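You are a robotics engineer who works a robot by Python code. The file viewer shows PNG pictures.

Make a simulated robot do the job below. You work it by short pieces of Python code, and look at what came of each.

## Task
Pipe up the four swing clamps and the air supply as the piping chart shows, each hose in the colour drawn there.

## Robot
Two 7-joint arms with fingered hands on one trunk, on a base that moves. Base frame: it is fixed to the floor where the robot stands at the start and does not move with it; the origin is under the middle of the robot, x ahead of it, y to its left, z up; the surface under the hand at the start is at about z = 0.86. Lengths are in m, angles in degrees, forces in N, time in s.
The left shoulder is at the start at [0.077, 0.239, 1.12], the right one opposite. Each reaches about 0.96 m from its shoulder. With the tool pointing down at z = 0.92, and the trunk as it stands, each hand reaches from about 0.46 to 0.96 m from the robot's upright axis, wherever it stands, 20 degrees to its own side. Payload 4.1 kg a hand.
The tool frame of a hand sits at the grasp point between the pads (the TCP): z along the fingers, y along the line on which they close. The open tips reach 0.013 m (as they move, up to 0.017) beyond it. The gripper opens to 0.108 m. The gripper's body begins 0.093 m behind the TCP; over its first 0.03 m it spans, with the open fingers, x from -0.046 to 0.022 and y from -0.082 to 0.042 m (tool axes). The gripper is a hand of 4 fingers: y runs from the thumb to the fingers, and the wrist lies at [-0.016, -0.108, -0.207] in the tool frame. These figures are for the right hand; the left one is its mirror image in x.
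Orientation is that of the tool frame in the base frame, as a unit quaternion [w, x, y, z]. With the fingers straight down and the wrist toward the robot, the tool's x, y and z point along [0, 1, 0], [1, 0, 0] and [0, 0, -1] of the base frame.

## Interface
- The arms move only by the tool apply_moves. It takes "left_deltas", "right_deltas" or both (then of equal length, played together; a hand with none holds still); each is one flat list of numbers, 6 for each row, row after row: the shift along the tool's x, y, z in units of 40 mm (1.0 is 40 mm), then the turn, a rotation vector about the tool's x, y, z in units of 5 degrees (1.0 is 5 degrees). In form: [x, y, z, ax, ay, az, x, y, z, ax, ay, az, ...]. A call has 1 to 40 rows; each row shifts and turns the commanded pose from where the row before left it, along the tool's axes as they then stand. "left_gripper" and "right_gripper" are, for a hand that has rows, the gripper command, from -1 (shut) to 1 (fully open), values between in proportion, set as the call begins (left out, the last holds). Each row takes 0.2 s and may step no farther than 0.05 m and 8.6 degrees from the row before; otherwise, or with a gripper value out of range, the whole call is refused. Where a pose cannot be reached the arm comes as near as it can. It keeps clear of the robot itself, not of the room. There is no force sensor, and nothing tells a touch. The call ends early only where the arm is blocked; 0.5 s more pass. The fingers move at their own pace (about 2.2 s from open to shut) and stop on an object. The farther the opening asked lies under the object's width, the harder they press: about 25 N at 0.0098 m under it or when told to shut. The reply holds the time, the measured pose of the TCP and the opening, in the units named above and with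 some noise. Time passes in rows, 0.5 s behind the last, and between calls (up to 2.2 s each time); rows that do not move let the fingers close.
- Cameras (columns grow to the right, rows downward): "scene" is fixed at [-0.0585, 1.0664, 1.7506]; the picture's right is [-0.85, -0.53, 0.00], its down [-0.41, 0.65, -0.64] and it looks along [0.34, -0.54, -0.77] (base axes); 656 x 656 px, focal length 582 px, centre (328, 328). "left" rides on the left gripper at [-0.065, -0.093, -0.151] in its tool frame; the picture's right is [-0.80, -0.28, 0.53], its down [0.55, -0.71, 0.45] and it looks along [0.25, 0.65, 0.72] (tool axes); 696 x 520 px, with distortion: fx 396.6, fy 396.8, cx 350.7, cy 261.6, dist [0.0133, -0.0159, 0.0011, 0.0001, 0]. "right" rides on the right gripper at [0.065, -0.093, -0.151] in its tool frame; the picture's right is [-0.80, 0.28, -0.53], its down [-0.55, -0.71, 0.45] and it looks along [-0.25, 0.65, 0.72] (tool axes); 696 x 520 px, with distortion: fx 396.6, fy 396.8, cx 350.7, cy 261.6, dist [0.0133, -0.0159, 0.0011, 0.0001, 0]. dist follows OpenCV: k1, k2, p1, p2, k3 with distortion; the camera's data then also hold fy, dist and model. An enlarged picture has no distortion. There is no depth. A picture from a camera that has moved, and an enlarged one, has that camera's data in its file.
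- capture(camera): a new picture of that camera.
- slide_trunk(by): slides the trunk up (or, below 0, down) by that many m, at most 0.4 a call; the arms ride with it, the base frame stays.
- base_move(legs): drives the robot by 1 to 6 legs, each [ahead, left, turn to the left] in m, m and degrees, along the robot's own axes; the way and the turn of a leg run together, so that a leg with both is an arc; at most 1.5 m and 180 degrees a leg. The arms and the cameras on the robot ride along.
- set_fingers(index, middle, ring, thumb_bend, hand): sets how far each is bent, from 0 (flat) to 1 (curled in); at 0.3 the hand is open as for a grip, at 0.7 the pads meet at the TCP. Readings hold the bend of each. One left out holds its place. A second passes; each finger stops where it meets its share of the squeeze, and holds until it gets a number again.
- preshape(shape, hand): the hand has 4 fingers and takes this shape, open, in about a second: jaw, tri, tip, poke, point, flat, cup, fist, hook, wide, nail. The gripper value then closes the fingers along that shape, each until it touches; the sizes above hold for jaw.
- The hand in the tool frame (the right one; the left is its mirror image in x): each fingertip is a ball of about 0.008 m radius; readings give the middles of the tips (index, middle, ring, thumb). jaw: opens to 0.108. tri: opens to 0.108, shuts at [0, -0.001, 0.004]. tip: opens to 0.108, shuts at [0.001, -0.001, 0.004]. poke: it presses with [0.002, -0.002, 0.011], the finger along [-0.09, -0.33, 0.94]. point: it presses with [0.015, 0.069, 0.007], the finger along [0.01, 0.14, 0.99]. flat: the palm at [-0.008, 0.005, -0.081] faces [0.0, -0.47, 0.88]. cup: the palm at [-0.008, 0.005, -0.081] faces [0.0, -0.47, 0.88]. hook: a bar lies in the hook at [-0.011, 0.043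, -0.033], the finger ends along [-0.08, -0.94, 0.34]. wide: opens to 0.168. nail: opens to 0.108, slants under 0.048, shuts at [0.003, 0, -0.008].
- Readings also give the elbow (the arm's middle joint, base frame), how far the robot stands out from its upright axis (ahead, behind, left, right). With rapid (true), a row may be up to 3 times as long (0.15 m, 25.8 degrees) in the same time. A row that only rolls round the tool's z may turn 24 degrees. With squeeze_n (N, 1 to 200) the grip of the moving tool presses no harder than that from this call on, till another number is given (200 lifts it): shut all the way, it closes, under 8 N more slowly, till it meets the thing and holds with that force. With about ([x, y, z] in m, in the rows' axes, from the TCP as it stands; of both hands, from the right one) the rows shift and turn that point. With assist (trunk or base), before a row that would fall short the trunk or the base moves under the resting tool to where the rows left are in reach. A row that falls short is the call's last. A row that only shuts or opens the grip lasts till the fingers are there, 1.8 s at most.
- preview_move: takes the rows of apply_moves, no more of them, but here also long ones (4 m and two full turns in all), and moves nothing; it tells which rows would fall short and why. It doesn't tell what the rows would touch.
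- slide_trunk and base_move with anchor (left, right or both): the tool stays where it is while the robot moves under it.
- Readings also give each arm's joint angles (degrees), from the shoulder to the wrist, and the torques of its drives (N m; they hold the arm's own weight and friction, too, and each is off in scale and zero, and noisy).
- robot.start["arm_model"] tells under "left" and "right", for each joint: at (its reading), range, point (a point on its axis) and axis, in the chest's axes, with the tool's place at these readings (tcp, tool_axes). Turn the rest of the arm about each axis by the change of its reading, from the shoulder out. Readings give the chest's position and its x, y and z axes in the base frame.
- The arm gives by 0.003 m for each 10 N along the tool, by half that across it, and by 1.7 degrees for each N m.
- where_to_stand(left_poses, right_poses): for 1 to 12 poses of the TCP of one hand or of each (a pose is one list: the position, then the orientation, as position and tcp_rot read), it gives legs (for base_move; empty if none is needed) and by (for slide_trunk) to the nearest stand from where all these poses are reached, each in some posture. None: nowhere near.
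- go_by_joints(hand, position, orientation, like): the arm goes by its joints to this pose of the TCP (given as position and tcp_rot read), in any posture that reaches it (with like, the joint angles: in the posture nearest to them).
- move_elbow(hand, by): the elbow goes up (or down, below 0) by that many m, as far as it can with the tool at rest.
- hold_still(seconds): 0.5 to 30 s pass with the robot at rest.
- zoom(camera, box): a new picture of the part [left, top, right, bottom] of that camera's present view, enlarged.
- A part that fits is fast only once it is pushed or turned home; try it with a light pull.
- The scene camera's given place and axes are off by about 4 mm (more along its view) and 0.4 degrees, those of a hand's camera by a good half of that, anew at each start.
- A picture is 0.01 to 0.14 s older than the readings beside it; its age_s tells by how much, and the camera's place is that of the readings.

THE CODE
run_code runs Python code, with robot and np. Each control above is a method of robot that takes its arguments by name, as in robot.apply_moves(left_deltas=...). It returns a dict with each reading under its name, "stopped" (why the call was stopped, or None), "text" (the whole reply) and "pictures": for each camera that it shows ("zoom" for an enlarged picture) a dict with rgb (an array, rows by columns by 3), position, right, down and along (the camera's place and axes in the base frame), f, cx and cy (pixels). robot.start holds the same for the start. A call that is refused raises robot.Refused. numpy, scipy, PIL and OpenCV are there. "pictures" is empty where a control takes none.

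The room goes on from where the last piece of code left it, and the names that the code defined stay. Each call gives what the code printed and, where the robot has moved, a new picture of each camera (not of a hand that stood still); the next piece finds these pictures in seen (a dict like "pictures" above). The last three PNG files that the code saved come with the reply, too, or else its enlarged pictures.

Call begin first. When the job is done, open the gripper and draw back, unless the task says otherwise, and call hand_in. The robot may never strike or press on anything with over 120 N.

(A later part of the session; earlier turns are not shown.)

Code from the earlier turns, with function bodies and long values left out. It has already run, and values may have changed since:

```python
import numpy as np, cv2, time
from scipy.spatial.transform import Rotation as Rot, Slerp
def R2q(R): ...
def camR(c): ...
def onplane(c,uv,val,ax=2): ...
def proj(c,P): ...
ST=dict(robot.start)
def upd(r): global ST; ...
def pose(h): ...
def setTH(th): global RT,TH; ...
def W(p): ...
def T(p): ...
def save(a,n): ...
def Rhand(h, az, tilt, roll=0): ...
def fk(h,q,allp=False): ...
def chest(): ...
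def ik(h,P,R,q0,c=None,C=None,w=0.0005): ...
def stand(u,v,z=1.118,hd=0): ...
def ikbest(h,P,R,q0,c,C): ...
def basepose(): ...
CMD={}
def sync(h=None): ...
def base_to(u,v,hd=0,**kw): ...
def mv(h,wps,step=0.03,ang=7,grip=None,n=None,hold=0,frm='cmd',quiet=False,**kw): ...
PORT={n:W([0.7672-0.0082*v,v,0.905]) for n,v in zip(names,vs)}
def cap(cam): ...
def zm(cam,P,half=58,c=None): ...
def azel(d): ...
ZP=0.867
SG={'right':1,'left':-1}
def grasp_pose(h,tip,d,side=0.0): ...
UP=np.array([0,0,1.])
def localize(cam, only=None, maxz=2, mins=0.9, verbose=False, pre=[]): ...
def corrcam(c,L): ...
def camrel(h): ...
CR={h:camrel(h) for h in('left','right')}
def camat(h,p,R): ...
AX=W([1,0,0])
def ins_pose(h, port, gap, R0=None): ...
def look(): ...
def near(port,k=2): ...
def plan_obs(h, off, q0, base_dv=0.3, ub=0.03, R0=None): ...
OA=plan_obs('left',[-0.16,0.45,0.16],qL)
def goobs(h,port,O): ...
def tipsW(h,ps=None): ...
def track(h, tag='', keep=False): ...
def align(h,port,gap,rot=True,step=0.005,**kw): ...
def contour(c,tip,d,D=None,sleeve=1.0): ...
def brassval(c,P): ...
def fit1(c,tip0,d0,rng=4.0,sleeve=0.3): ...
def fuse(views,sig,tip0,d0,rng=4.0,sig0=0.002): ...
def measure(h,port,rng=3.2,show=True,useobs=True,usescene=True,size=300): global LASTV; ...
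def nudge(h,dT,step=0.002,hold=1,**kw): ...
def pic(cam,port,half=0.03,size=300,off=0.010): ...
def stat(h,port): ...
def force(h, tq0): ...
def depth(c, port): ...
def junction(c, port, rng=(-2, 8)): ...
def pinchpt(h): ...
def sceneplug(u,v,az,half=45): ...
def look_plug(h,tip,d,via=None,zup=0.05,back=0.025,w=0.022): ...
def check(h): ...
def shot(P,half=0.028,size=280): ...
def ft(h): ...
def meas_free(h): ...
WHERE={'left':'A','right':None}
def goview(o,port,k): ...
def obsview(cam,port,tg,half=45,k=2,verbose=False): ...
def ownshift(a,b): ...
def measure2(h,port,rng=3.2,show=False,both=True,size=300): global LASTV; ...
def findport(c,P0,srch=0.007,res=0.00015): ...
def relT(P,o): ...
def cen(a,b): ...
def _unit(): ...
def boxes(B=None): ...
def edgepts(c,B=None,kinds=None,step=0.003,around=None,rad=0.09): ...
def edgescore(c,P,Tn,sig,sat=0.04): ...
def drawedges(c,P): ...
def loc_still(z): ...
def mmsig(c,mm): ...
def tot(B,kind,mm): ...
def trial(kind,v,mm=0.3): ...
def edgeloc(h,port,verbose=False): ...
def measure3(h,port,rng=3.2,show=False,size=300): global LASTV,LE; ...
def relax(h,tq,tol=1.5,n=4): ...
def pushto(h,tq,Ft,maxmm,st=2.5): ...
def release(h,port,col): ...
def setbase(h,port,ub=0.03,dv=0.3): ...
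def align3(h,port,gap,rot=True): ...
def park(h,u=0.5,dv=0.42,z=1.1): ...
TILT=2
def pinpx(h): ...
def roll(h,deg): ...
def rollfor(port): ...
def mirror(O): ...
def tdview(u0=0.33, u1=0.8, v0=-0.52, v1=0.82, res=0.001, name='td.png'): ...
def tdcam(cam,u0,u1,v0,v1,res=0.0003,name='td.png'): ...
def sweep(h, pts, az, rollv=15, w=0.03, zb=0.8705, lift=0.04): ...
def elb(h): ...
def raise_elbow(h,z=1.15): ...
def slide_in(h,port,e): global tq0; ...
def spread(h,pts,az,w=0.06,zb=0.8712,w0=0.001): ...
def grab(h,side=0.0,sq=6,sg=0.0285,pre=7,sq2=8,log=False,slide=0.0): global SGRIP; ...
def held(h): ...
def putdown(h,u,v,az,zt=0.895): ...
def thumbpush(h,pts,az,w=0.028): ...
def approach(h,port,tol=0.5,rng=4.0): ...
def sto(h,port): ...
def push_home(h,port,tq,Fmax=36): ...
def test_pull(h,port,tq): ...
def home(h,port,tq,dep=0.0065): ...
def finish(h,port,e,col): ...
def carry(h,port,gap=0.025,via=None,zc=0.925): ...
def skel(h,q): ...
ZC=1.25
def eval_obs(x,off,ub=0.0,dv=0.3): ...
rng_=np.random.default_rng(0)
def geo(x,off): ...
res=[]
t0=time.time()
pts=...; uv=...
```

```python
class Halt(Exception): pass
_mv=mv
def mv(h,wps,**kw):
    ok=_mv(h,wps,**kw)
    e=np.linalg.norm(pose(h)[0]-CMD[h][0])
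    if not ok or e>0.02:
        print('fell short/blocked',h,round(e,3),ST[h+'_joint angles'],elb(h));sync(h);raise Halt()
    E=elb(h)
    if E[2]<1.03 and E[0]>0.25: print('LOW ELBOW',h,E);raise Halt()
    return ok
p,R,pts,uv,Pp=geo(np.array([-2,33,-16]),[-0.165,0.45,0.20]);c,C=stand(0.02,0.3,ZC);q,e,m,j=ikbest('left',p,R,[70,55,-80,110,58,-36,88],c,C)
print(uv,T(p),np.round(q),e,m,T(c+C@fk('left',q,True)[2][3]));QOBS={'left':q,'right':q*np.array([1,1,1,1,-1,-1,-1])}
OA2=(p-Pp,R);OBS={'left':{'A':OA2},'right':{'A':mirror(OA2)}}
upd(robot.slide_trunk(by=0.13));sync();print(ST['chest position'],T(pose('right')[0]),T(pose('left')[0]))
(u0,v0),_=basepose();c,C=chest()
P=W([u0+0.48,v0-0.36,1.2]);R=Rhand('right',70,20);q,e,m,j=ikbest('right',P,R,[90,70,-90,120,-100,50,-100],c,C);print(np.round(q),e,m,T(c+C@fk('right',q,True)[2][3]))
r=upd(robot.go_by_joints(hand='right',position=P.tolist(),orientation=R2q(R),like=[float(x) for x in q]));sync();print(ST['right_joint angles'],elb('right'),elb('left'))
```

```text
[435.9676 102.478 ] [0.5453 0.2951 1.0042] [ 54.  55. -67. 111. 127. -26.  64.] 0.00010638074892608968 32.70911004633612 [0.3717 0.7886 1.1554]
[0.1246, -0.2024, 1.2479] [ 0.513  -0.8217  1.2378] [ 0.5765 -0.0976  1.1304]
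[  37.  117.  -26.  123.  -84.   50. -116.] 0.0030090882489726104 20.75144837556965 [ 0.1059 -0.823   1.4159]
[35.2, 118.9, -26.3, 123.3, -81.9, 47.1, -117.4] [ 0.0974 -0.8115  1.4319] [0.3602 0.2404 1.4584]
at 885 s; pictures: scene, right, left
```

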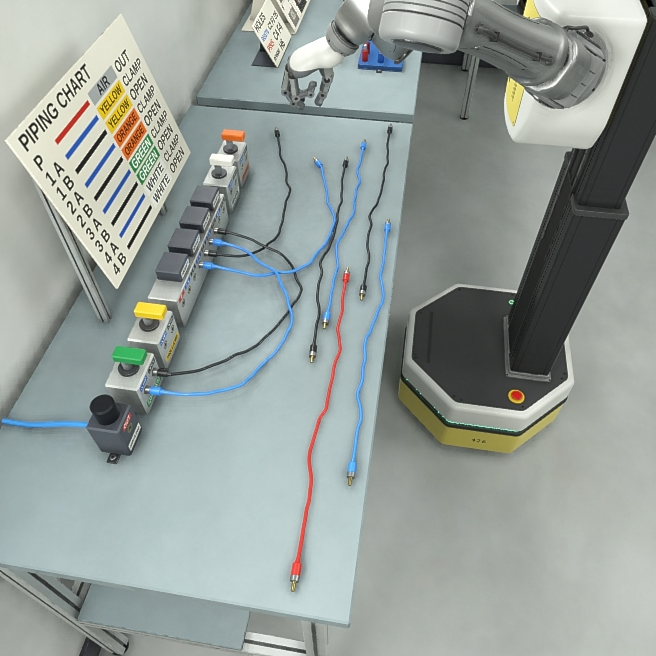

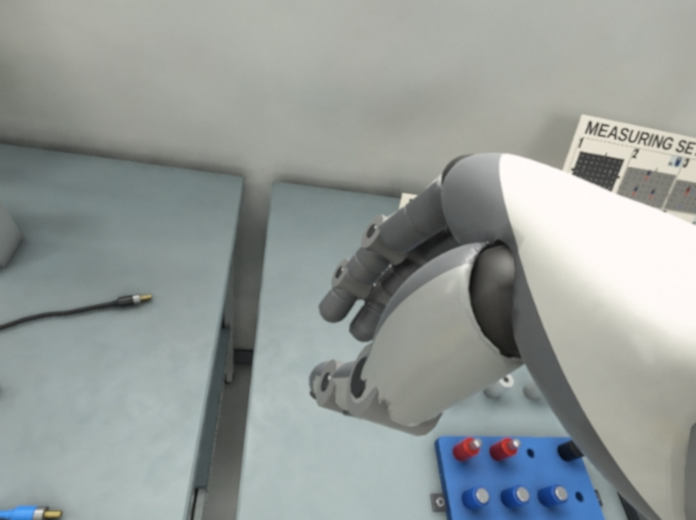

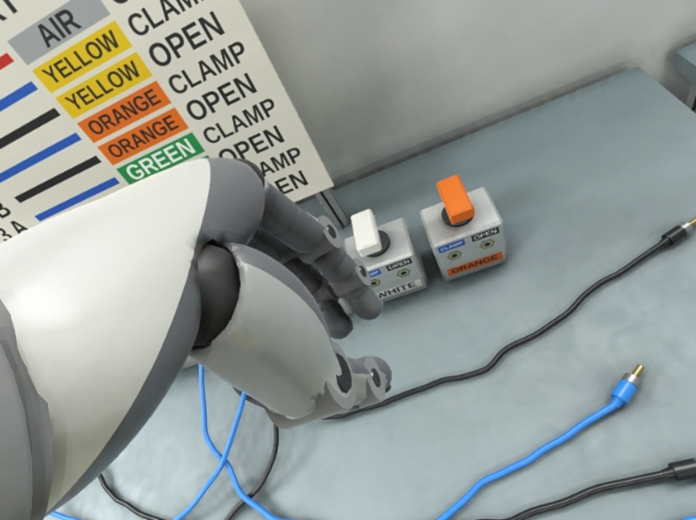

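```python
c=cap('left');tp=onplane(c,(642,365),ZP);nk=onplane(c,(617,404),ZP);d=(tp-nk)/np.linalg.norm(tp-nk);print(T(tp),azel(d))
base_to(0.02,-0.46)
def park(h,u=0.48,dv=0.36,z=1.2):
    (u0,v0),_=basepose();p0,R0=CMD[h];WHERE[h]=None
    return mv(h,[(np.r_[p0[:2],max(p0[2],1.06)],R0),(W([u0+u,v0-SG[h]*dv,z]),Rhand(h,SG[h]*70,20))],step=0.03,ang=5,quiet=True)
def goview(o,port,k='A'):
    O=OBS[o][k];P=PORT[port]+O[0];wps=[(P,O[1])] if WHERE[o]==k else [(P+UP*0.08,O[1]),(P,O[1])]
    mv(o,wps,step=0.03,ang=5,hold=3,quiet=True);WHERE[o]=k;print('watcher q',np.round(ST[o+'_joint angles']),'elbow',elb(o))
A=[look_plug('left',tp,d)]
A.append(grab('left',sq2=9))
save(np.hstack(A),'a.png')
```

```text
[ 0.6058 -0.2821  0.867 ] (np.float64(-52.695338035174586), np.float64(0.0))
base (array([ 0.0231, -0.4619]), np.float64(-0.3000000000000007))
own: tip [ 0.6047 -0.2796  0.867 ] az -54.2 0.67 q [  91.   58. -121.  133.   39.  -80.  148.]
press [ 1.4 -0.6 -7.8] steps 1 tips z [0.8685 0.8684 0.868 ] [404.1 321.1]
   closed w 0.0053 [-10.   11.3   3.5  10.2  11.4   3.8  -0.1 -14.    4. ] [404.9 323.3]
   40 w 0.0053 [-10.   11.3   3.5   9.   10.8   3.8  -0.1 -14.    4. ] [405.4 323.4]
held? score 0.58 tip [-30.6  -2.5   8. ] dir [-0.998 -0.013  0.037] w 0.0053 [ 11.3  10.8 -14. ]
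at 901 s; pictures: scene, right, left, a.png
```

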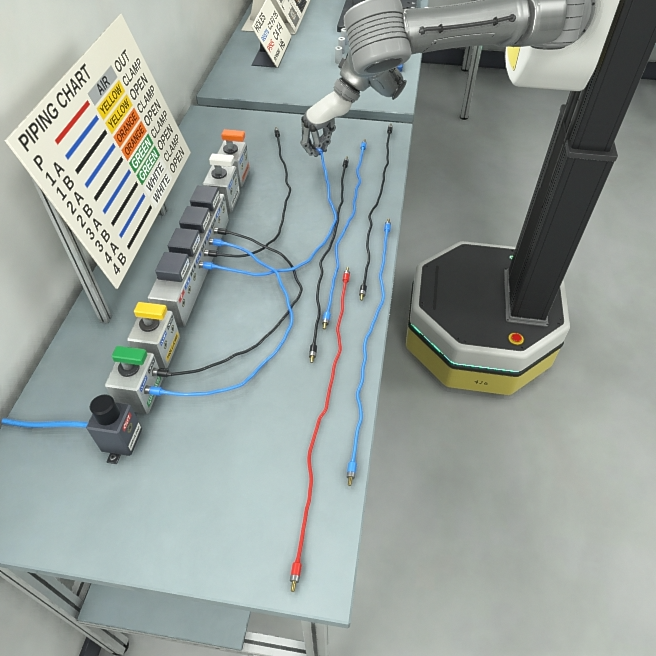

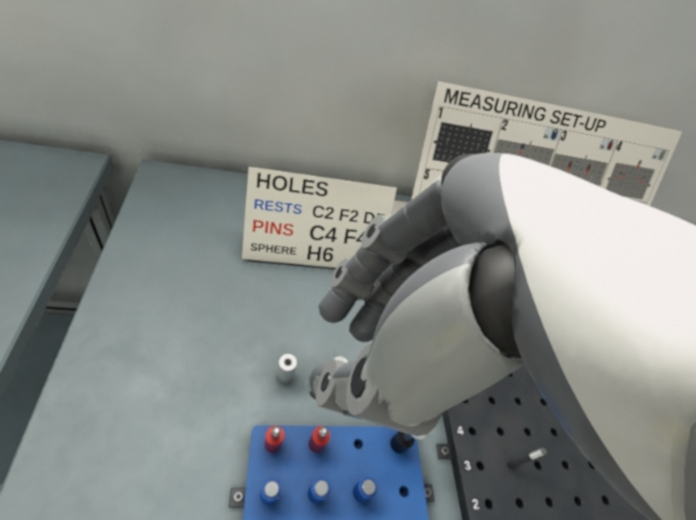

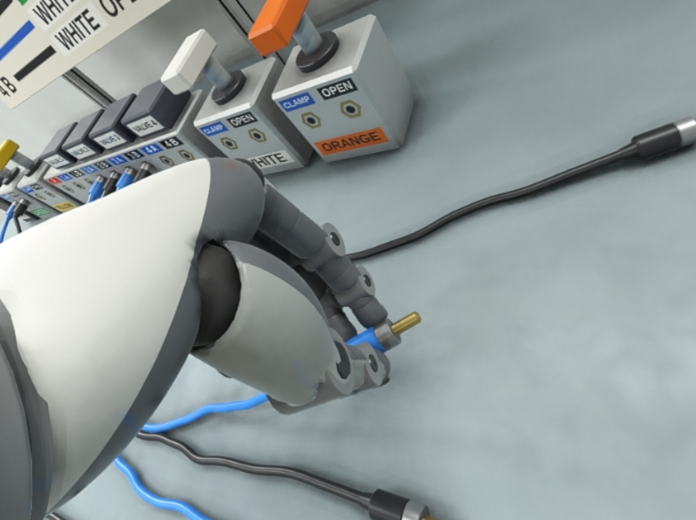

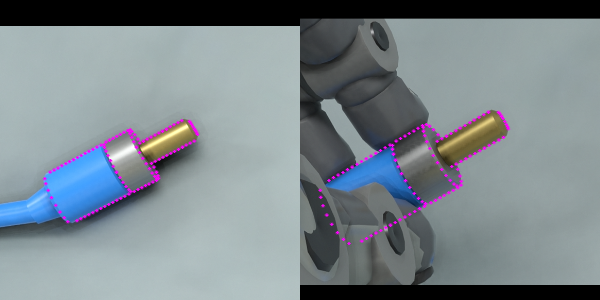

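```python
A=[carry('left','OC')]
goview('right','OC')
if held('left'): e=approach('left','OC');A.append(LASTV)
save(np.hstack(A),'a.png')
```

```text
left at [ 0.7048 -0.16    0.9173] err mm [-0.6 -1.8  0.4] deg [-0.2 -0.1  0.1] w 0.006 q [  85.   44. -107.   93.   73.  -96.  161.]
held? score 0.6 tip [-28.4  -0.5   6.4] dir [-0.998 -0.007  0.033] w 0.006 [ 11.3  10.8 -14. ]
LOW ELBOW right [ 0.3119 -0.8974  1.006 ]
Traceback (most recent call last):
  File "code98", line 3, in <module>
    goview('right','OC')
    ~~~~~~^^^^^^^^^^^^^^
  File "code97", line 9, in goview
    mv(o,wps,step=0.03,ang=5,hold=3,quiet=True);WHERE[o]=k;print('watcher q',np.round(ST[o+'_joint angles']),'elbow',elb(o))
    ~~^^^^^^^^^^^^^^^^^^^^^^^^^^^^^^^^^^^^^^^^^
  File "code96", line 10, in mv
    if E[2]<1.03 and E[0]>0.25: print('LOW ELBOW',h,E);raise Halt()
                                                       ^^^^^^^^^^^^
Halt
at 911 s; pictures: scene, right, left, 1722_zoom.png
```

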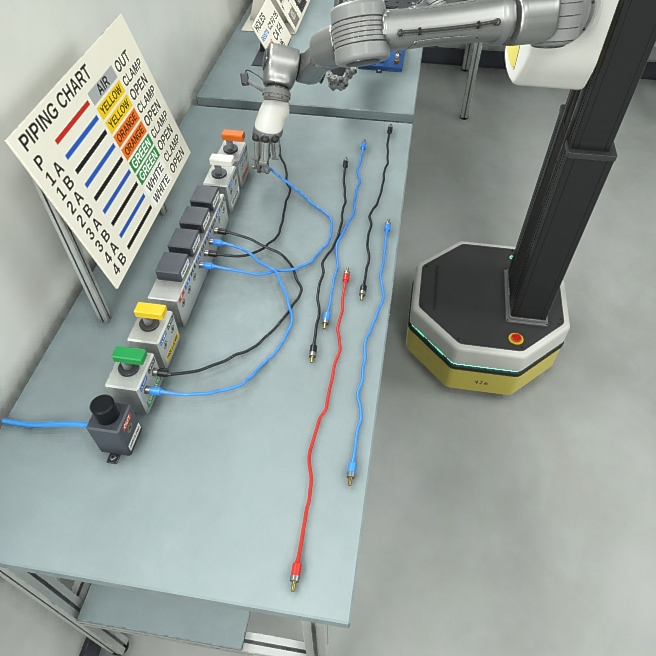

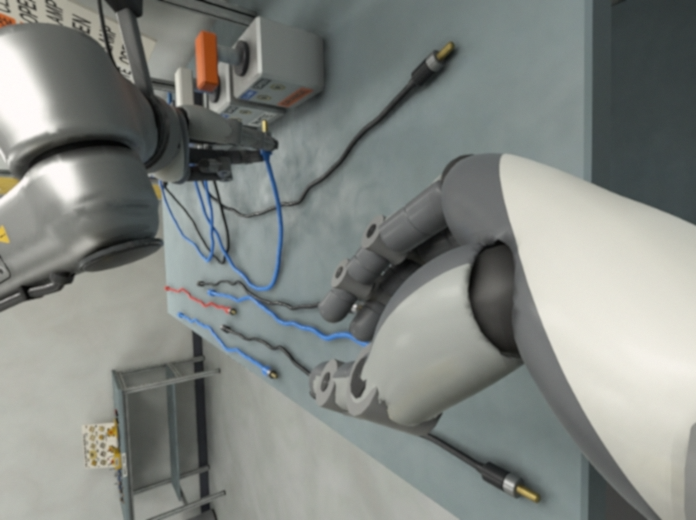

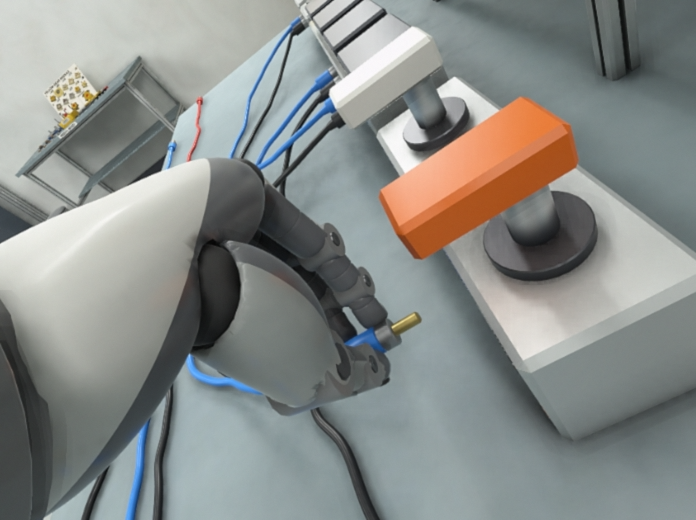

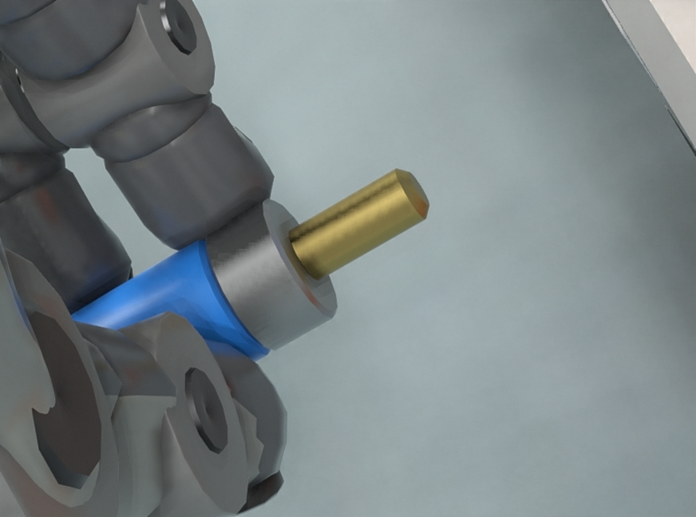

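```python
print(ST['right_joint angles']);raise_elbow('right',1.18);WHERE['right']='A'
def goj(h,P,R,like):
    c,C=chest();q,e,m,j=ikbest(h,P,R,like,c,C)
    upd(robot.go_by_joints(hand=h,position=[float(x) for x in P],orientation=R2q(R),like=[float(x) for x in q]));sync(h)
    if ST.get('stopped'): raise Halt()
    print(h,'q',np.round(ST[h+'_joint angles']),'elbow',elb(h))
MIR=np.array([1,1,1,1,-1,-1,-1.])
QPARK={'right':np.array([80,80,-85,125,-110,50,-95.])};QPARK['left']=QPARK['right']*MIR
def park(h,u=0.50,dv=0.30,z=1.17):
    (u0,v0),_=basepose();p0,R0=CMD[h];WHERE[h]=None
    if p0[2]<1.04: mv(h,[(np.r_[p0[:2],1.06],R0)],step=0.015,quiet=True)
    goj(h,W([u0+u,v0-SG[h]*dv,z]),Rhand(h,SG[h]*70,20),QPARK[h])
def goview(o,port,k='A'):
    O=OBS[o][k];P=PORT[port]+O[0]
    if WHERE[o]!=k: goj(o,P+UP*0.07,O[1],QOBS[o])
    mv(o,[(P,O[1])],step=0.015,ang=4,hold=3,quiet=True);WHERE[o]=k;raise_elbow(o,1.14);print('watcher q',np.round(ST[o+'_joint angles']),'elbow',elb(o))
if held('left'): e=approach('left','OC');save(LASTV,'a.png')
```

```text
[30.9, 37.7, -39.5, 91.4, -69.5, 53.2, -125.7]
right elbow [ 0.3812 -0.9498  1.1655] [58.5, 55.2, -89.6, 102.5, -7.3, 23.3, -169.5]
tip-port [-26.25   0.19  -0.05] az,el [ 0.4 -0. ] [('l', 0.6, 0.0, 0.2), ('r', 0.43, -0.0, -0.2)] n 3 edge 0.66 [ 2.  -3.1  0.2] inhand [-28.9  -0.2   8.1] w 0.006
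tip-port [-5.62 -0.44  0.52] az,el [-0.3  0.1] [('l', 0.61, 0.0, -0.0), ('r', 0.43, -0.0, 0.0)] n 2 edge 0.68 [ 1.1 -1.7 -0.5] inhand [-29.5  -1.8   7. ] w 0.006
tip-port [-5.09 -0.16  0.4 ] az,el [ 0.1 -0.3] [('l', 0.61, 0.0, 0.0), ('r', 0.43, -0.0, -0.0)] n 2 edge 0.68 [ 1.1 -1.6 -0.5] inhand [-29.5  -1.8   7. ] w 0.006
at 916 s; pictures: scene, left, a.png
```

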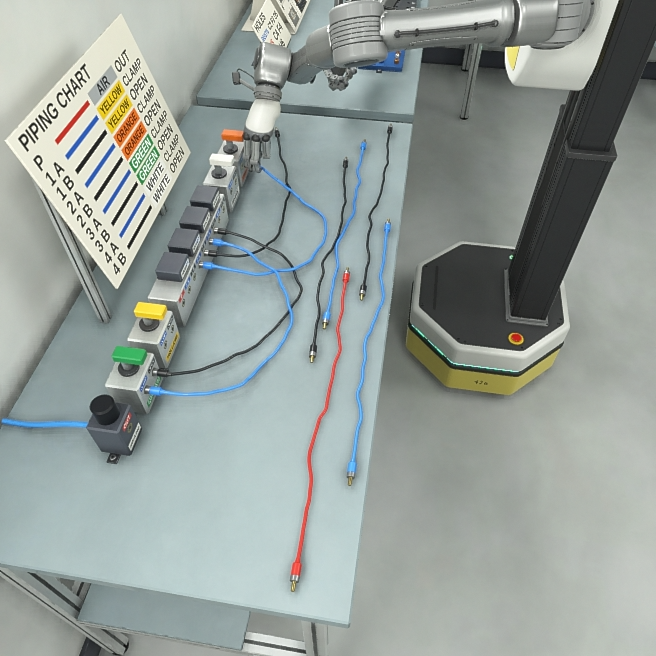

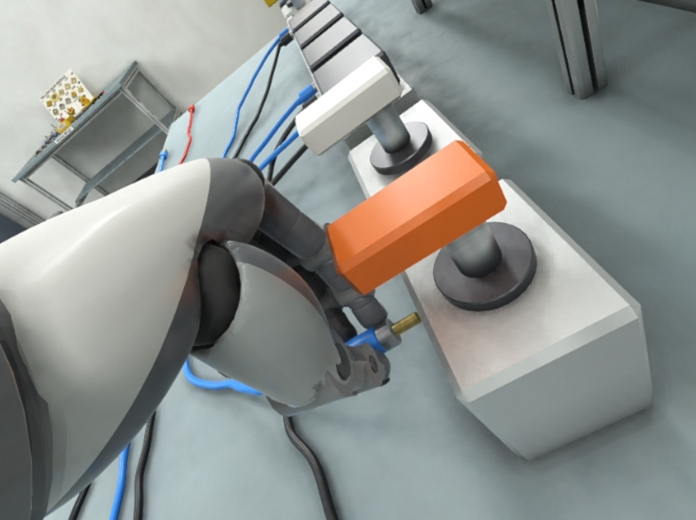

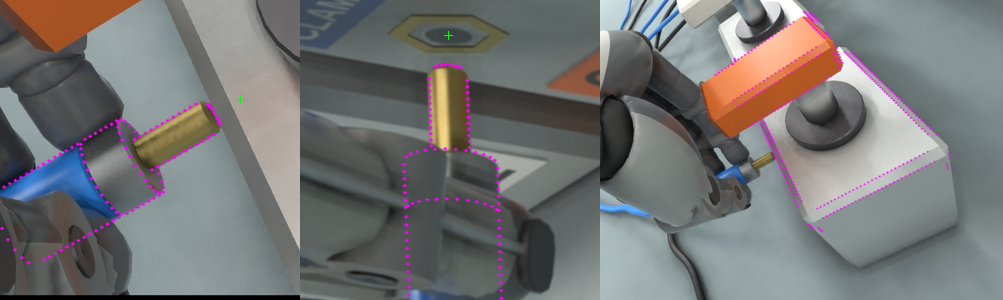

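```python
finish('left','OC',e,'blue')
```

```text
[(-0.5, 0.1), (0.5, 0.4), (1.5, 0.2), (2.5, 0.3), (4.0, 2.7), (5.5, 3.8), (7.0, 6.1), (8.5, 6.0), (9.7, 6.0), (10.9, 8.7)] [ 8.7  2.5 -0.8]
relax [ 1.8  1.2 -0.2]
standoff before (6.45, 1.48)
closed [ 2.3  0.  -2.8] 0.0008 [ -9.5   9.5   6.4   7.9   5.3   3.6   0.  -14.1   2.7]
push [(2.5, 10.7), (5.0, 14.1), (7.5, 19.8), (8.3, 21.3)]
(6.45, 1.32) [21.3 -2.4 -3.5] | (5.65, 1.03) [23.8 -2.  -4.1] | (4.55, 1.01) [23.5 -2.  -4.2] | (0.75, 1.09) [16.6 -1.6 -3.3] | (0.55, 0.9) [21.7 -1.3 -3.2] | 
pull [(4.0, 11.1), (8.0, 1.1), (10.2, -4.9)] push [(4.0, 2.8), (8.0, 14.3), (11.0, 22.1)]
relax [ 1.8  1.  -1.3] standoff pulled (0.9, 1.46)
standoff (0.9, 0.95) 3 (0.4, 0.94)
at 959 s; pictures: scene, left, a.png
```

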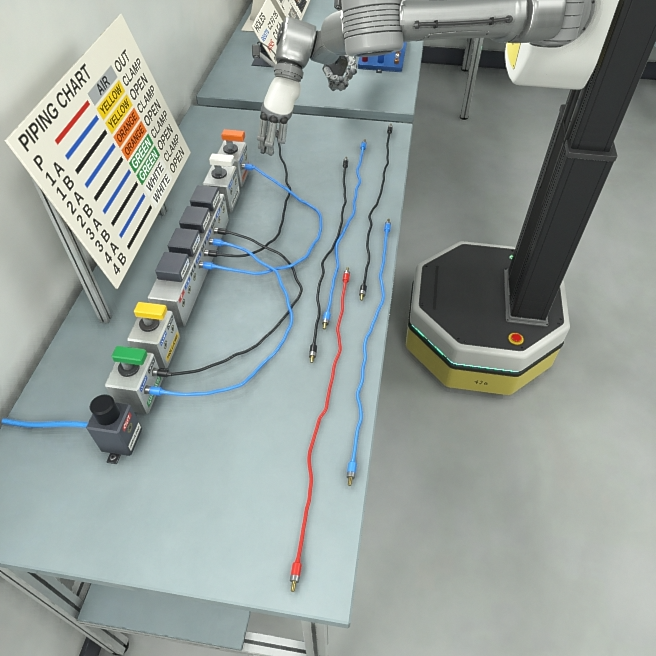

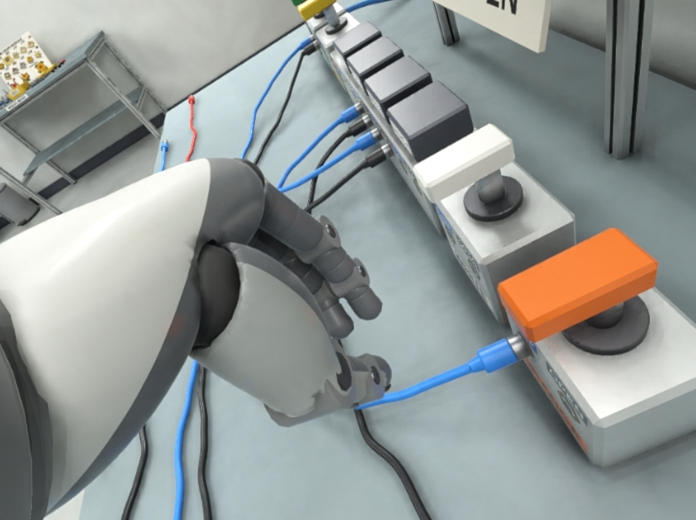

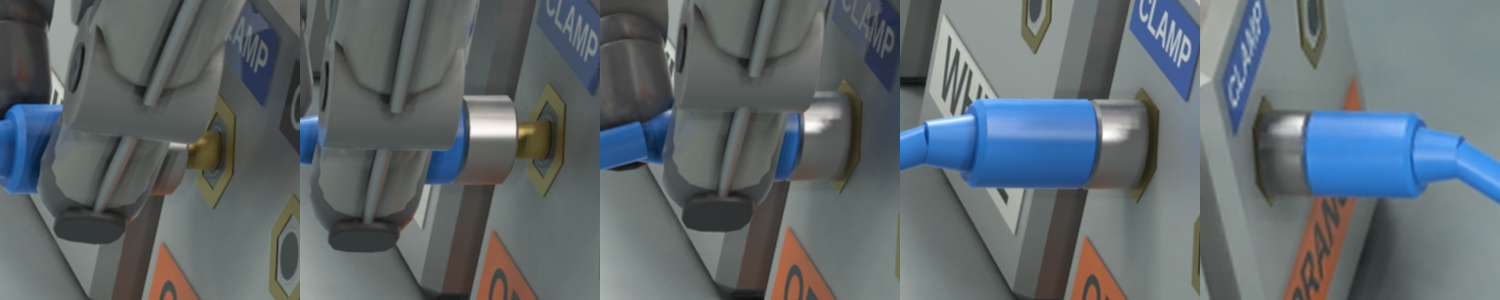

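```python
park('right',dv=0.36)
t,d=sceneplug(0.72,-0.405,-80,half=30)
A=[look_plug('left',t,d)]
A.append(grab('left',sq2=9))
if held('left'): A.append(carry('left','OO',via=[(W([0.68,-0.30,0.925]),Rhand('left',-40,TILT))]))
save(np.hstack(A),'a.png')
```

```text
right q [  12.  103.    3.  120.  -93.   60. -115.] elbow [ 0.1308 -1.0697  1.3386]
scene: tip [ 0.7195 -0.4102  0.867 ] az -81.4 0.27
own: tip [ 0.7323 -0.4048  0.867 ] az -70.7 0.63 q [  88.   46. -110.  107.   40.  -59.  114.]
press [-1.6  1.6 -6.3] steps 3 tips z [0.8693 0.8688 0.8699] [400.8 322.2]
   closed w 0.0076 [ -8.3   9.2   3.9   9.4   9.9   3.8   0.6 -15.6   4.1] [404.1 328.6]
   40 w 0.0073 [-10.2   9.5   4.3   9.2   9.7   3.2   0.5 -14.8   2.8] [403.4 327. ]
held? score 0.51 tip [-28.5  -2.6   7.6] dir [-0.998  0.005  0.026] w 0.0073 [  9.5   9.7 -14.8]
left at [ 0.7066 -0.1929  0.9181] err mm [-1.1  0.8  2. ] deg [ 0.2  0.1 -0.2] w 0.0066 q [ 83.  49. -99.  95.  77. -88. 156.]
held? score 0.55 tip [-27.4  -1.9   6.9] dir [-0.998 -0.005  0.032] w 0.0066 [  9.5   9.7 -14.9]
at 984 s; pictures: scene, right, left, a.png
```

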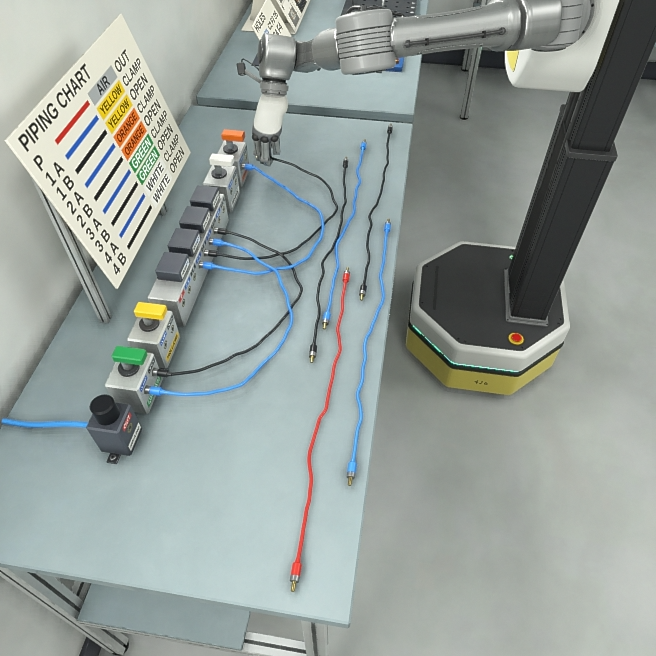

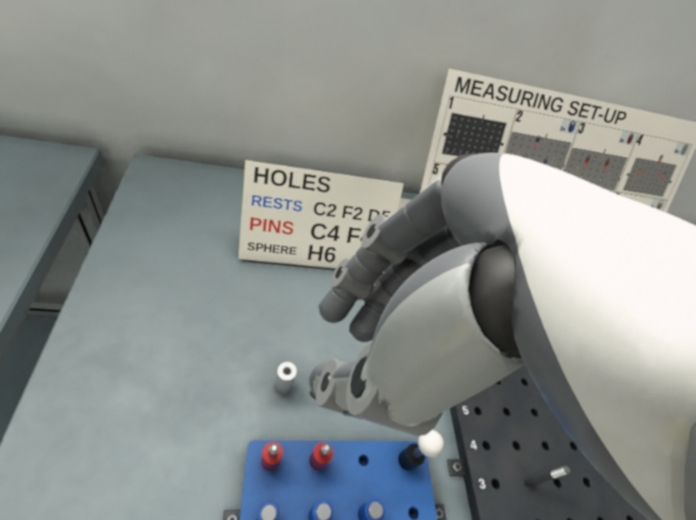

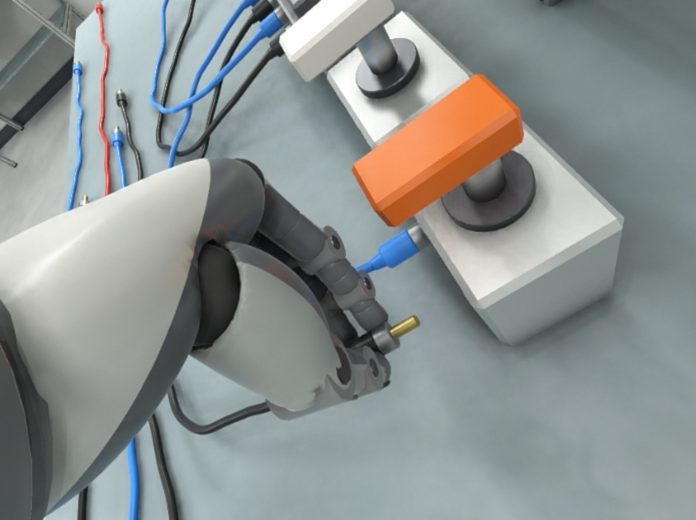

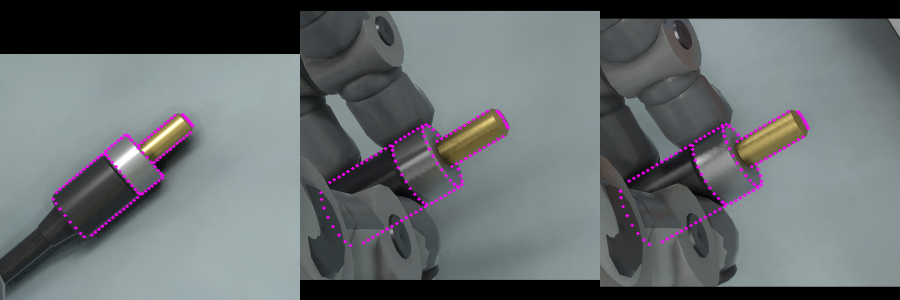

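```python
QOBS['right']=np.array([52,50,-76,100,-30,30,-152.])
def goj(h,P,R,like,best=False):
    c,C=chest();q,e,m,j=(ikbest(h,P,R,like,c,C) if best else ik(h,P,R,like,c,C,w=0.002))
    E=T(c+C@fk(h,q,True)[2][3])
    if E[2]<1.08 or e>0.05: print('bad plan',np.round(q),e,E);raise Halt()
    upd(robot.go_by_joints(hand=h,position=[float(x) for x in P],orientation=R2q(R),like=[float(x) for x in q]));sync(h)
    if ST.get('stopped'): raise Halt()
    print(h,'q',np.round(ST[h+'_joint angles']),'elbow',elb(h))
def goview(o,port,k='A'):
    O=OBS[o][k];P=PORT[port]+O[0]
    if WHERE[o]!=k: goj(o,P+UP*0.03,O[1],QOBS[o])
    WHERE[o]=k;mv(o,[(P,O[1])],step=0.01,ang=4,hold=3,quiet=True);raise_elbow(o,1.12);print('watcher q',np.round(ST[o+'_joint angles']),'elbow',elb(o))
goview('right','OO')
if held('left'):
    e=approach('left','OO');save(LASTV,'b.png');finish('left','OO',e,'black')
```

```text
right q [  49.   58.  -71.  101.  -32.   34. -146.] elbow [ 0.348  -0.9735  1.1337]
watcher q [  46.   56.  -70.   97.  -32.   35. -149.] elbow [ 0.3388 -0.9702  1.1149]
tip-port [-25.13  -0.43   2.54] az,el [-1.1  2.1] [('l', 0.55, 0.0, -0.0), ('r', 0.45, -0.0, 0.0)] n 2 edge 0.7 [ 1.8 -0.8  0.2] inhand [-28.   -3.3   7.2] w 0.0063
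tip-port [-4.7  -0.65 -0.33] az,el [-0.2 -0.8] [('l', 0.45, -0.0, -0.1), ('r', 0.45, 0.0, 0.1)] n 1 edge 0.68 [ 1.9 -1.3  0.5] inhand [-27.   -3.5   7.4] w 0.0063
tip-port [-5.17  0.06 -0.53] az,el [ 0.1 -0.6] [('l', 0.46, -0.0, -0.1), ('r', 0.45, 0.0, 0.1)] n 1 edge 0.67 [ 2.  -1.1  0.5] inhand [-27.2  -3.1   7.4] w 0.0063
tip-port [-5.44  0.6   0.09] az,el [ 0.3 -1.5] [('l', 0.47, -0.0, -0.1), ('r', 0.46, 0.0, 0.1)] n 1 edge 0.67 [ 1.7 -1.9  1.1] inhand [-27.1  -2.3   7.1] w 0.0068
tip-port [-5.18 -0.41  0.71] az,el [ 0.6 -0.3] [('l', 0.55, -0.0, -0.0), ('r', 0.47, 0.0, 0.0)] n 1 edge 0.69 [ 1.3 -0.4  0.9] inhand [-28.5  -1.5   8.7] w 0.0068
[(-0.5, 0.4), (0.5, -0.2), (1.5, 0.1), (2.5, 0.5), (4.0, 3.1), (5.5, 4.5), (7.0, 6.5), (8.5, 7.1), (9.7, 7.7)] [ 7.7  0.5 -1.2]
relax [1.7 0.8 0.1]
standoff before (8.0, 1.65)
closed [ 3.4 -3.8  2. ] 0.0016 [-10.9   7.3   5.    9.7   2.6   4.3  -0.4 -17.1   2.7]
push [(2.5, 8.1), (5.0, 14.1), (7.5, 18.3), (8.9, 22.3)]
(6.6, 2.1) [22.3 -7.8 -0. ] | (6.2, 2.04) [23.8 -7.   0.8] | (5.5, 2.02) [27.2 -7.1 -0.2] | (5.85, 1.2) [28.6 -6.4 -1.3] | (2.05, 1.38) [23.9 -7.3 -0.1] | (2.15, 1.45) [25.5 -6.3 -0.2] | (2.1, 1.38) [31.2 -5.4 -0.4] | (2.05, 1.39) [34.6 -4.7 -1. ] | 
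NOT HOME
at 1025 s; pictures: scene, right, left, b.png, a.png
```

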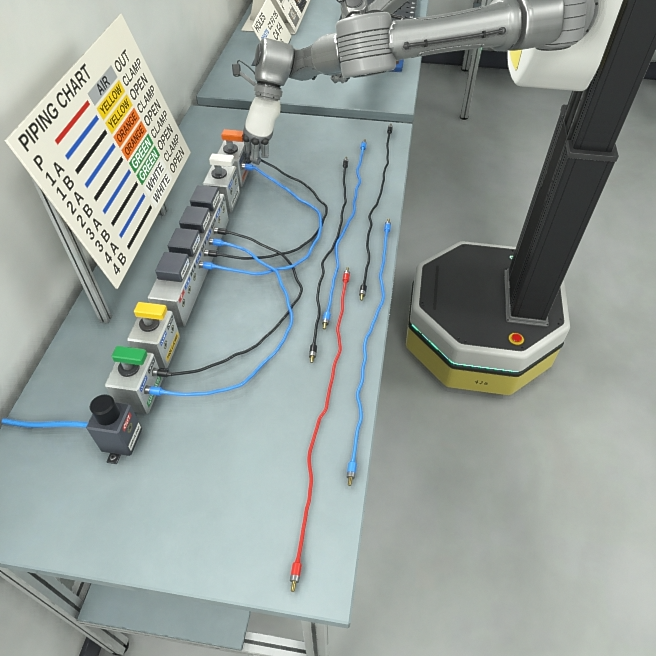

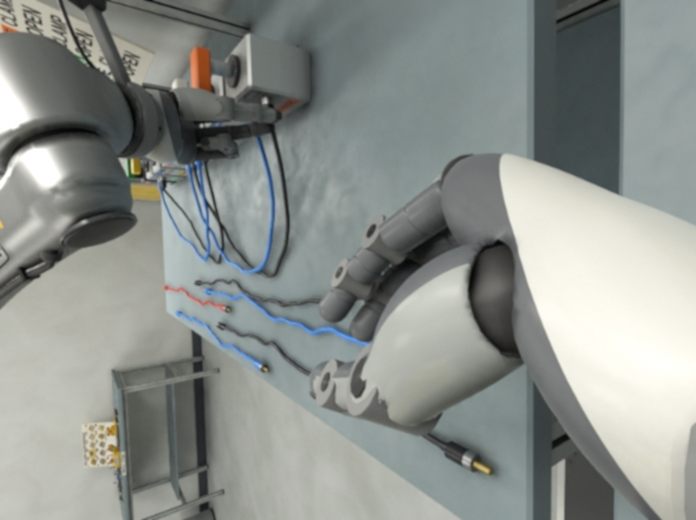

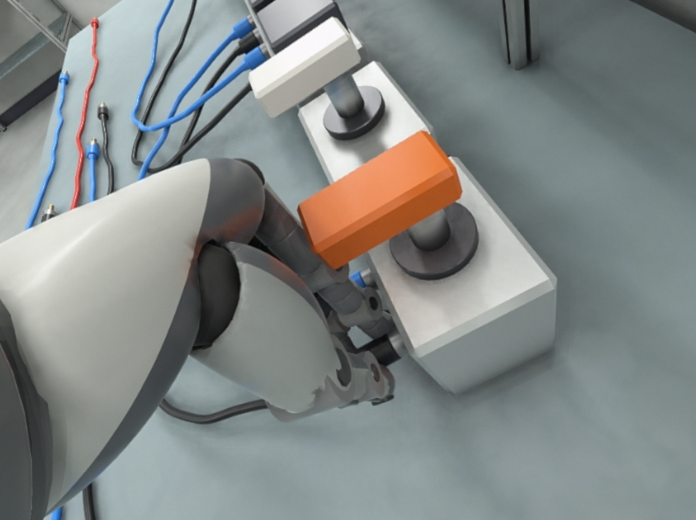

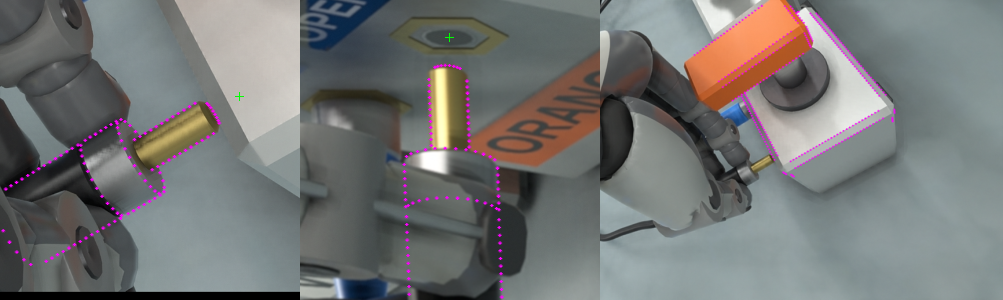

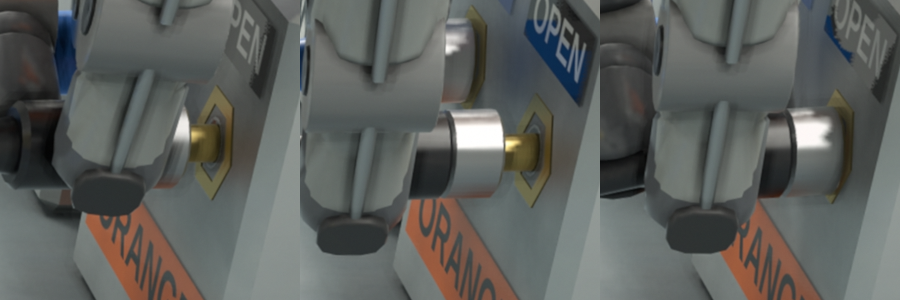

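```python
OC_={}
def obsview(cam,port,tg,half=45,k=2,verbose=False):
    c=cap(cam);z=zm(cam,(tg+PORT[port])/2,half,c)
    L=localize(cam,only=near(port,k+1),pre=[z],verbose=verbose,mins=0.78,maxz=1)
    if L['n']>0: z=corrcam(z,L);OC_[cam]=(CMD[cam][0].copy(),z['position'].copy(),camR(z))
    elif cam in OC_ and np.linalg.norm(OC_[cam][0]-CMD[cam][0])<1e-6:
        z['position']=OC_[cam][1];z['right'],z['down'],z['along']=OC_[cam][2].T;L['n']=-1
    return z,L
test_pull('left','OO',tq1);A=release('left','OO','black')
va,_=obsview('right','OO',PORT['OO']-AX*0.02);print('OC in the same view',junction(va,'OC'),'OO',junction(va,'OO'))
save(np.hstack(A),'a.png')
```

```text
pull [(4.0, 27.1), (8.0, 16.9), (12.0, 9.0), (16.0, -0.5), (17.5, -4.2)] push [(4.0, 3.5), (8.0, 12.7), (11.6, 20.8)]
relax [ 1.4 -2.1  0.1] standoff pulled (1.45, 1.66)
standoff (1.65, 1.2) 2 (0.7, 1.19)
OC in the same view (1.3, 1.1) OO (1.65, 1.19)
at 1043 s; pictures: scene, left, a.png
```

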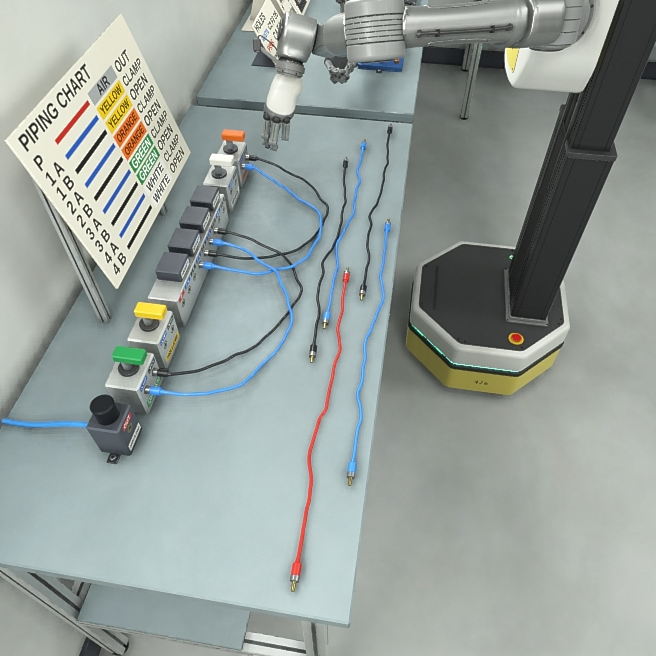

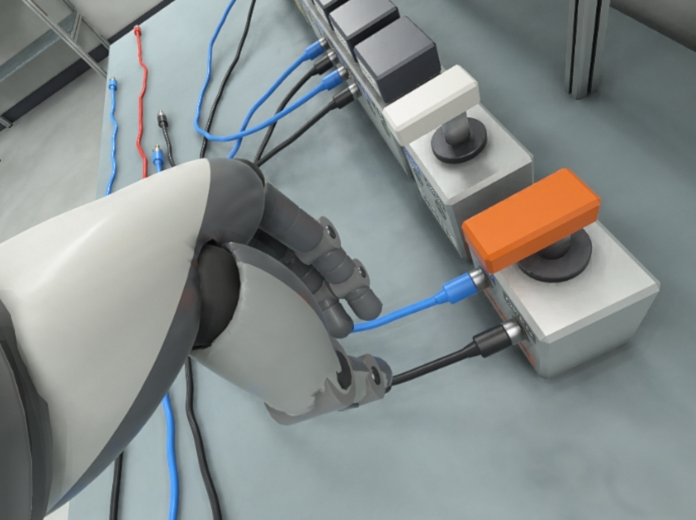

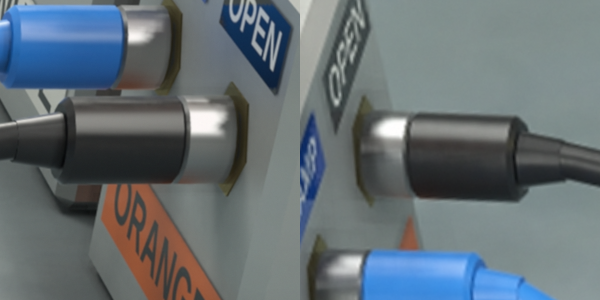

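```python
QINS={'right':np.array([90,39,-112,58,-95,82,-51.]),'left':np.array([85,44,-107,93,73,-96,155.])}
QPICK={'right':np.array([85,53,-103,119,-140,60,-75.]),'left':np.array([91,58,-121,130,39,-65,125.])}
def choose_base(h,tip,d,port):
    p,R=grasp_pose(h,tip,d);vp=T(PORT[port])[1];Ri=Rhand(h,0,3,8*rollfor(port));pi=PORT[port]-AX*0.02+UP*0.006;out=[]
    for ub in(0.02,-0.03,-0.08,-0.13):
        for dv in(0.22,0.30,0.38):
            c,C=stand(ub,vp+SG[h]*dv,ZC)
            q1,e1,m1,_=ikbest(h,p+UP*0.03,R,QPICK[h],c,C);q2,e2,m2,_=ikbest(h,pi,Ri,QINS[h],c,C)
            out.append((round(min(m1 if e1<0.1 else -9,m2 if e2<0.1 else -9)),ub,dv,round(m1),round(m2),round(q1[3]),round(q2[3])))
    out.sort(reverse=True);print(out[:4]);return out[0][1],vp+SG[h]*out[0][2]
p,R=CMD['left'];mv('left',[(p+W([-0.04,0,0.04]),Rhand('left',-30,5))],quiet=True)
park('right',dv=0.36)
t,d=sceneplug(0.52,-0.29,-90,half=30)
ub,vb=choose_base('left',t,d,'WO')
```

```text
right q [  76.  110.  -68.  123.  -92.   51. -115.] elbow [ 0.1197 -1.0592  1.3867]
scene: tip [ 0.523  -0.2976  0.867 ] az -85.7 0.53
[(28, -0.08, 0.22, 28, 30, 116, 32), (24, -0.08, 0.3, 24, 37, 120, 39), (23, -0.08, 0.38, 23, 33, 121, 35), (20, -0.03, 0.22, 20, 28, 124, 64)]
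at 1048 s; pictures: scene, right, left, 2002_zoom.png
```

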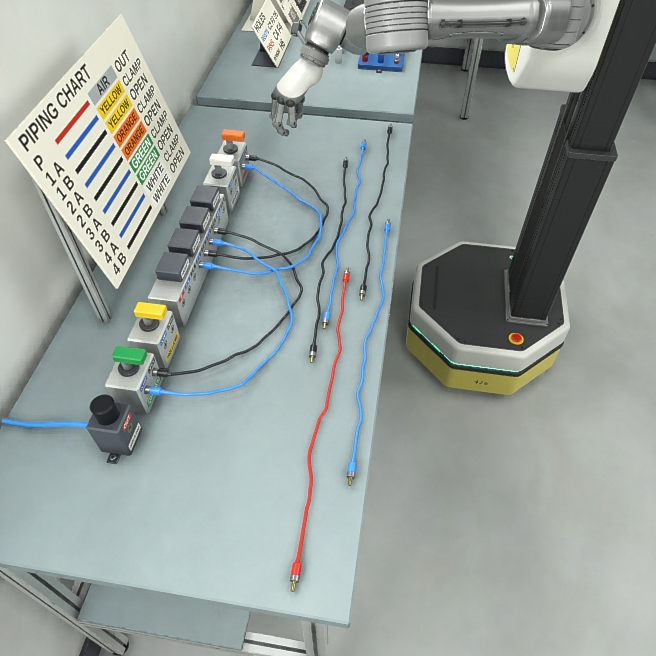

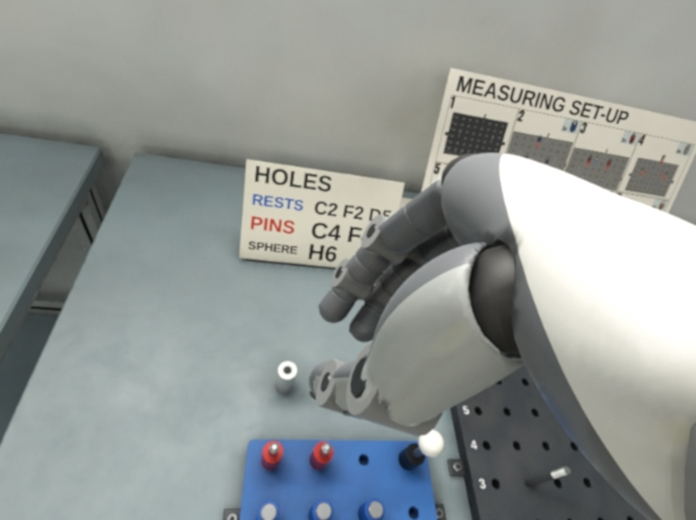

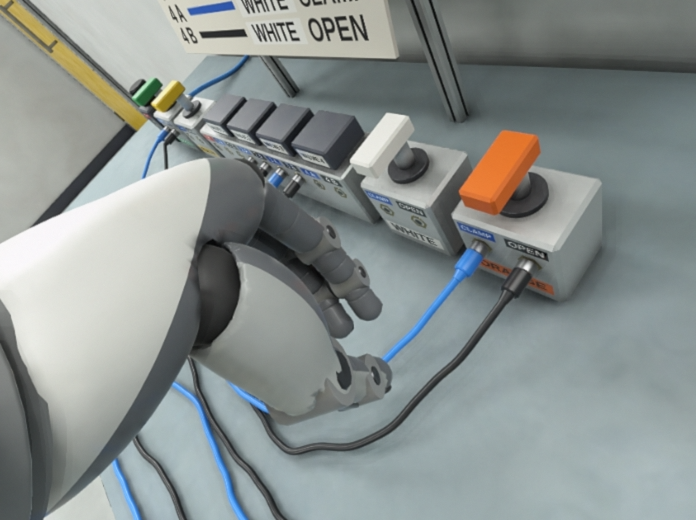

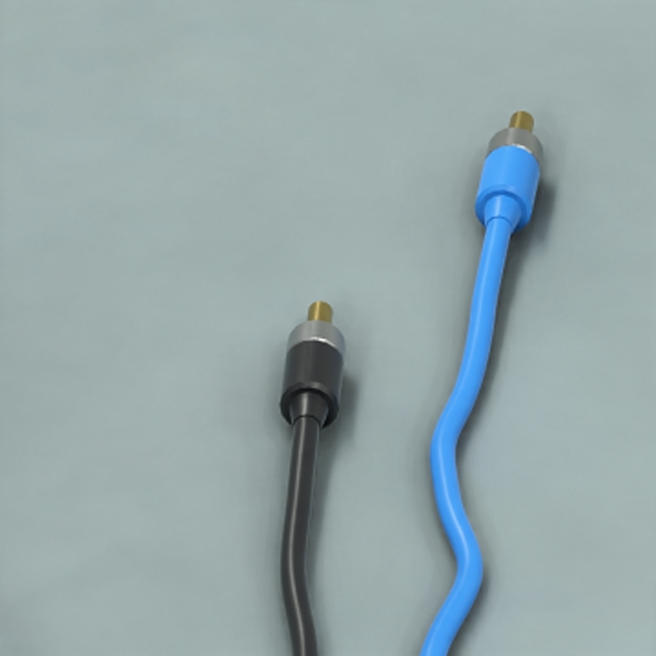

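```python
import inspect
names=[n for n,v in globals().items() if callable(v) and getattr(v,'__module__',None) in ('__main__',None) and not n.startswith('_')]
tdview()
```

```text
at 1048 s; pictures: td.png
```

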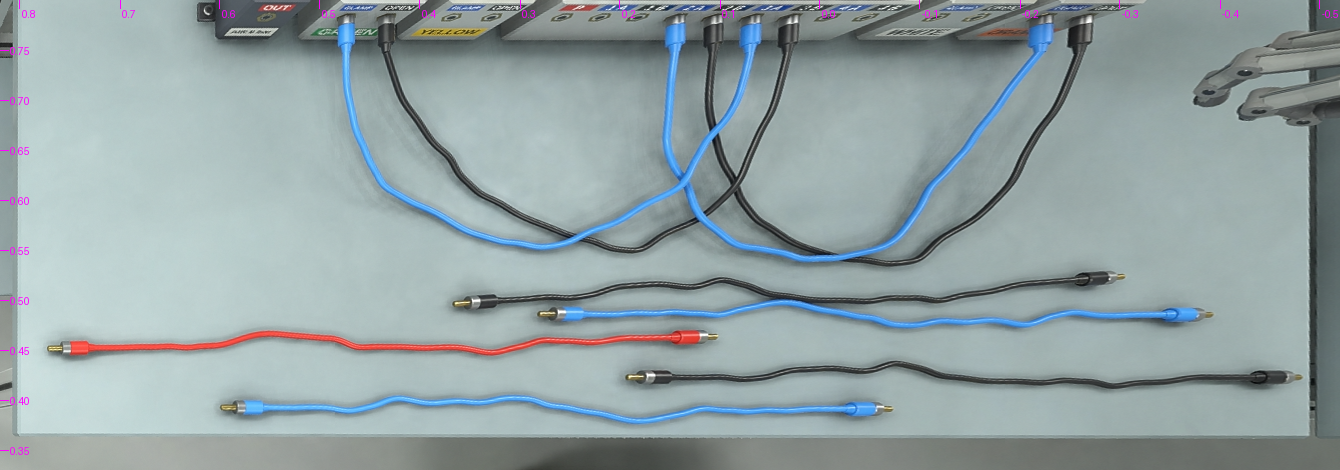

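```python
h='left'
base_to(-0.05,vb)
t,d=sceneplug(0.523,-0.298,-86,half=30)
A=[look_plug(h,t,d)];save(np.hstack(A),'a.png');print(elb('left'),elb('right'))
```

```text
base (array([-0.0519, -0.3181]), np.float64(-0.6000000000000014))
scene: tip [ 0.5231 -0.2977  0.867 ] az -85.7 0.55
own: tip [ 0.5228 -0.2981  0.867 ] az -85.6 0.61 q [  86.   46. -110.  126.   31.  -73.  124.]
[0.39   0.0777 1.2779] [ 0.0452 -0.915   1.3891]
at 1053 s; pictures: scene, right, left, a.png
```

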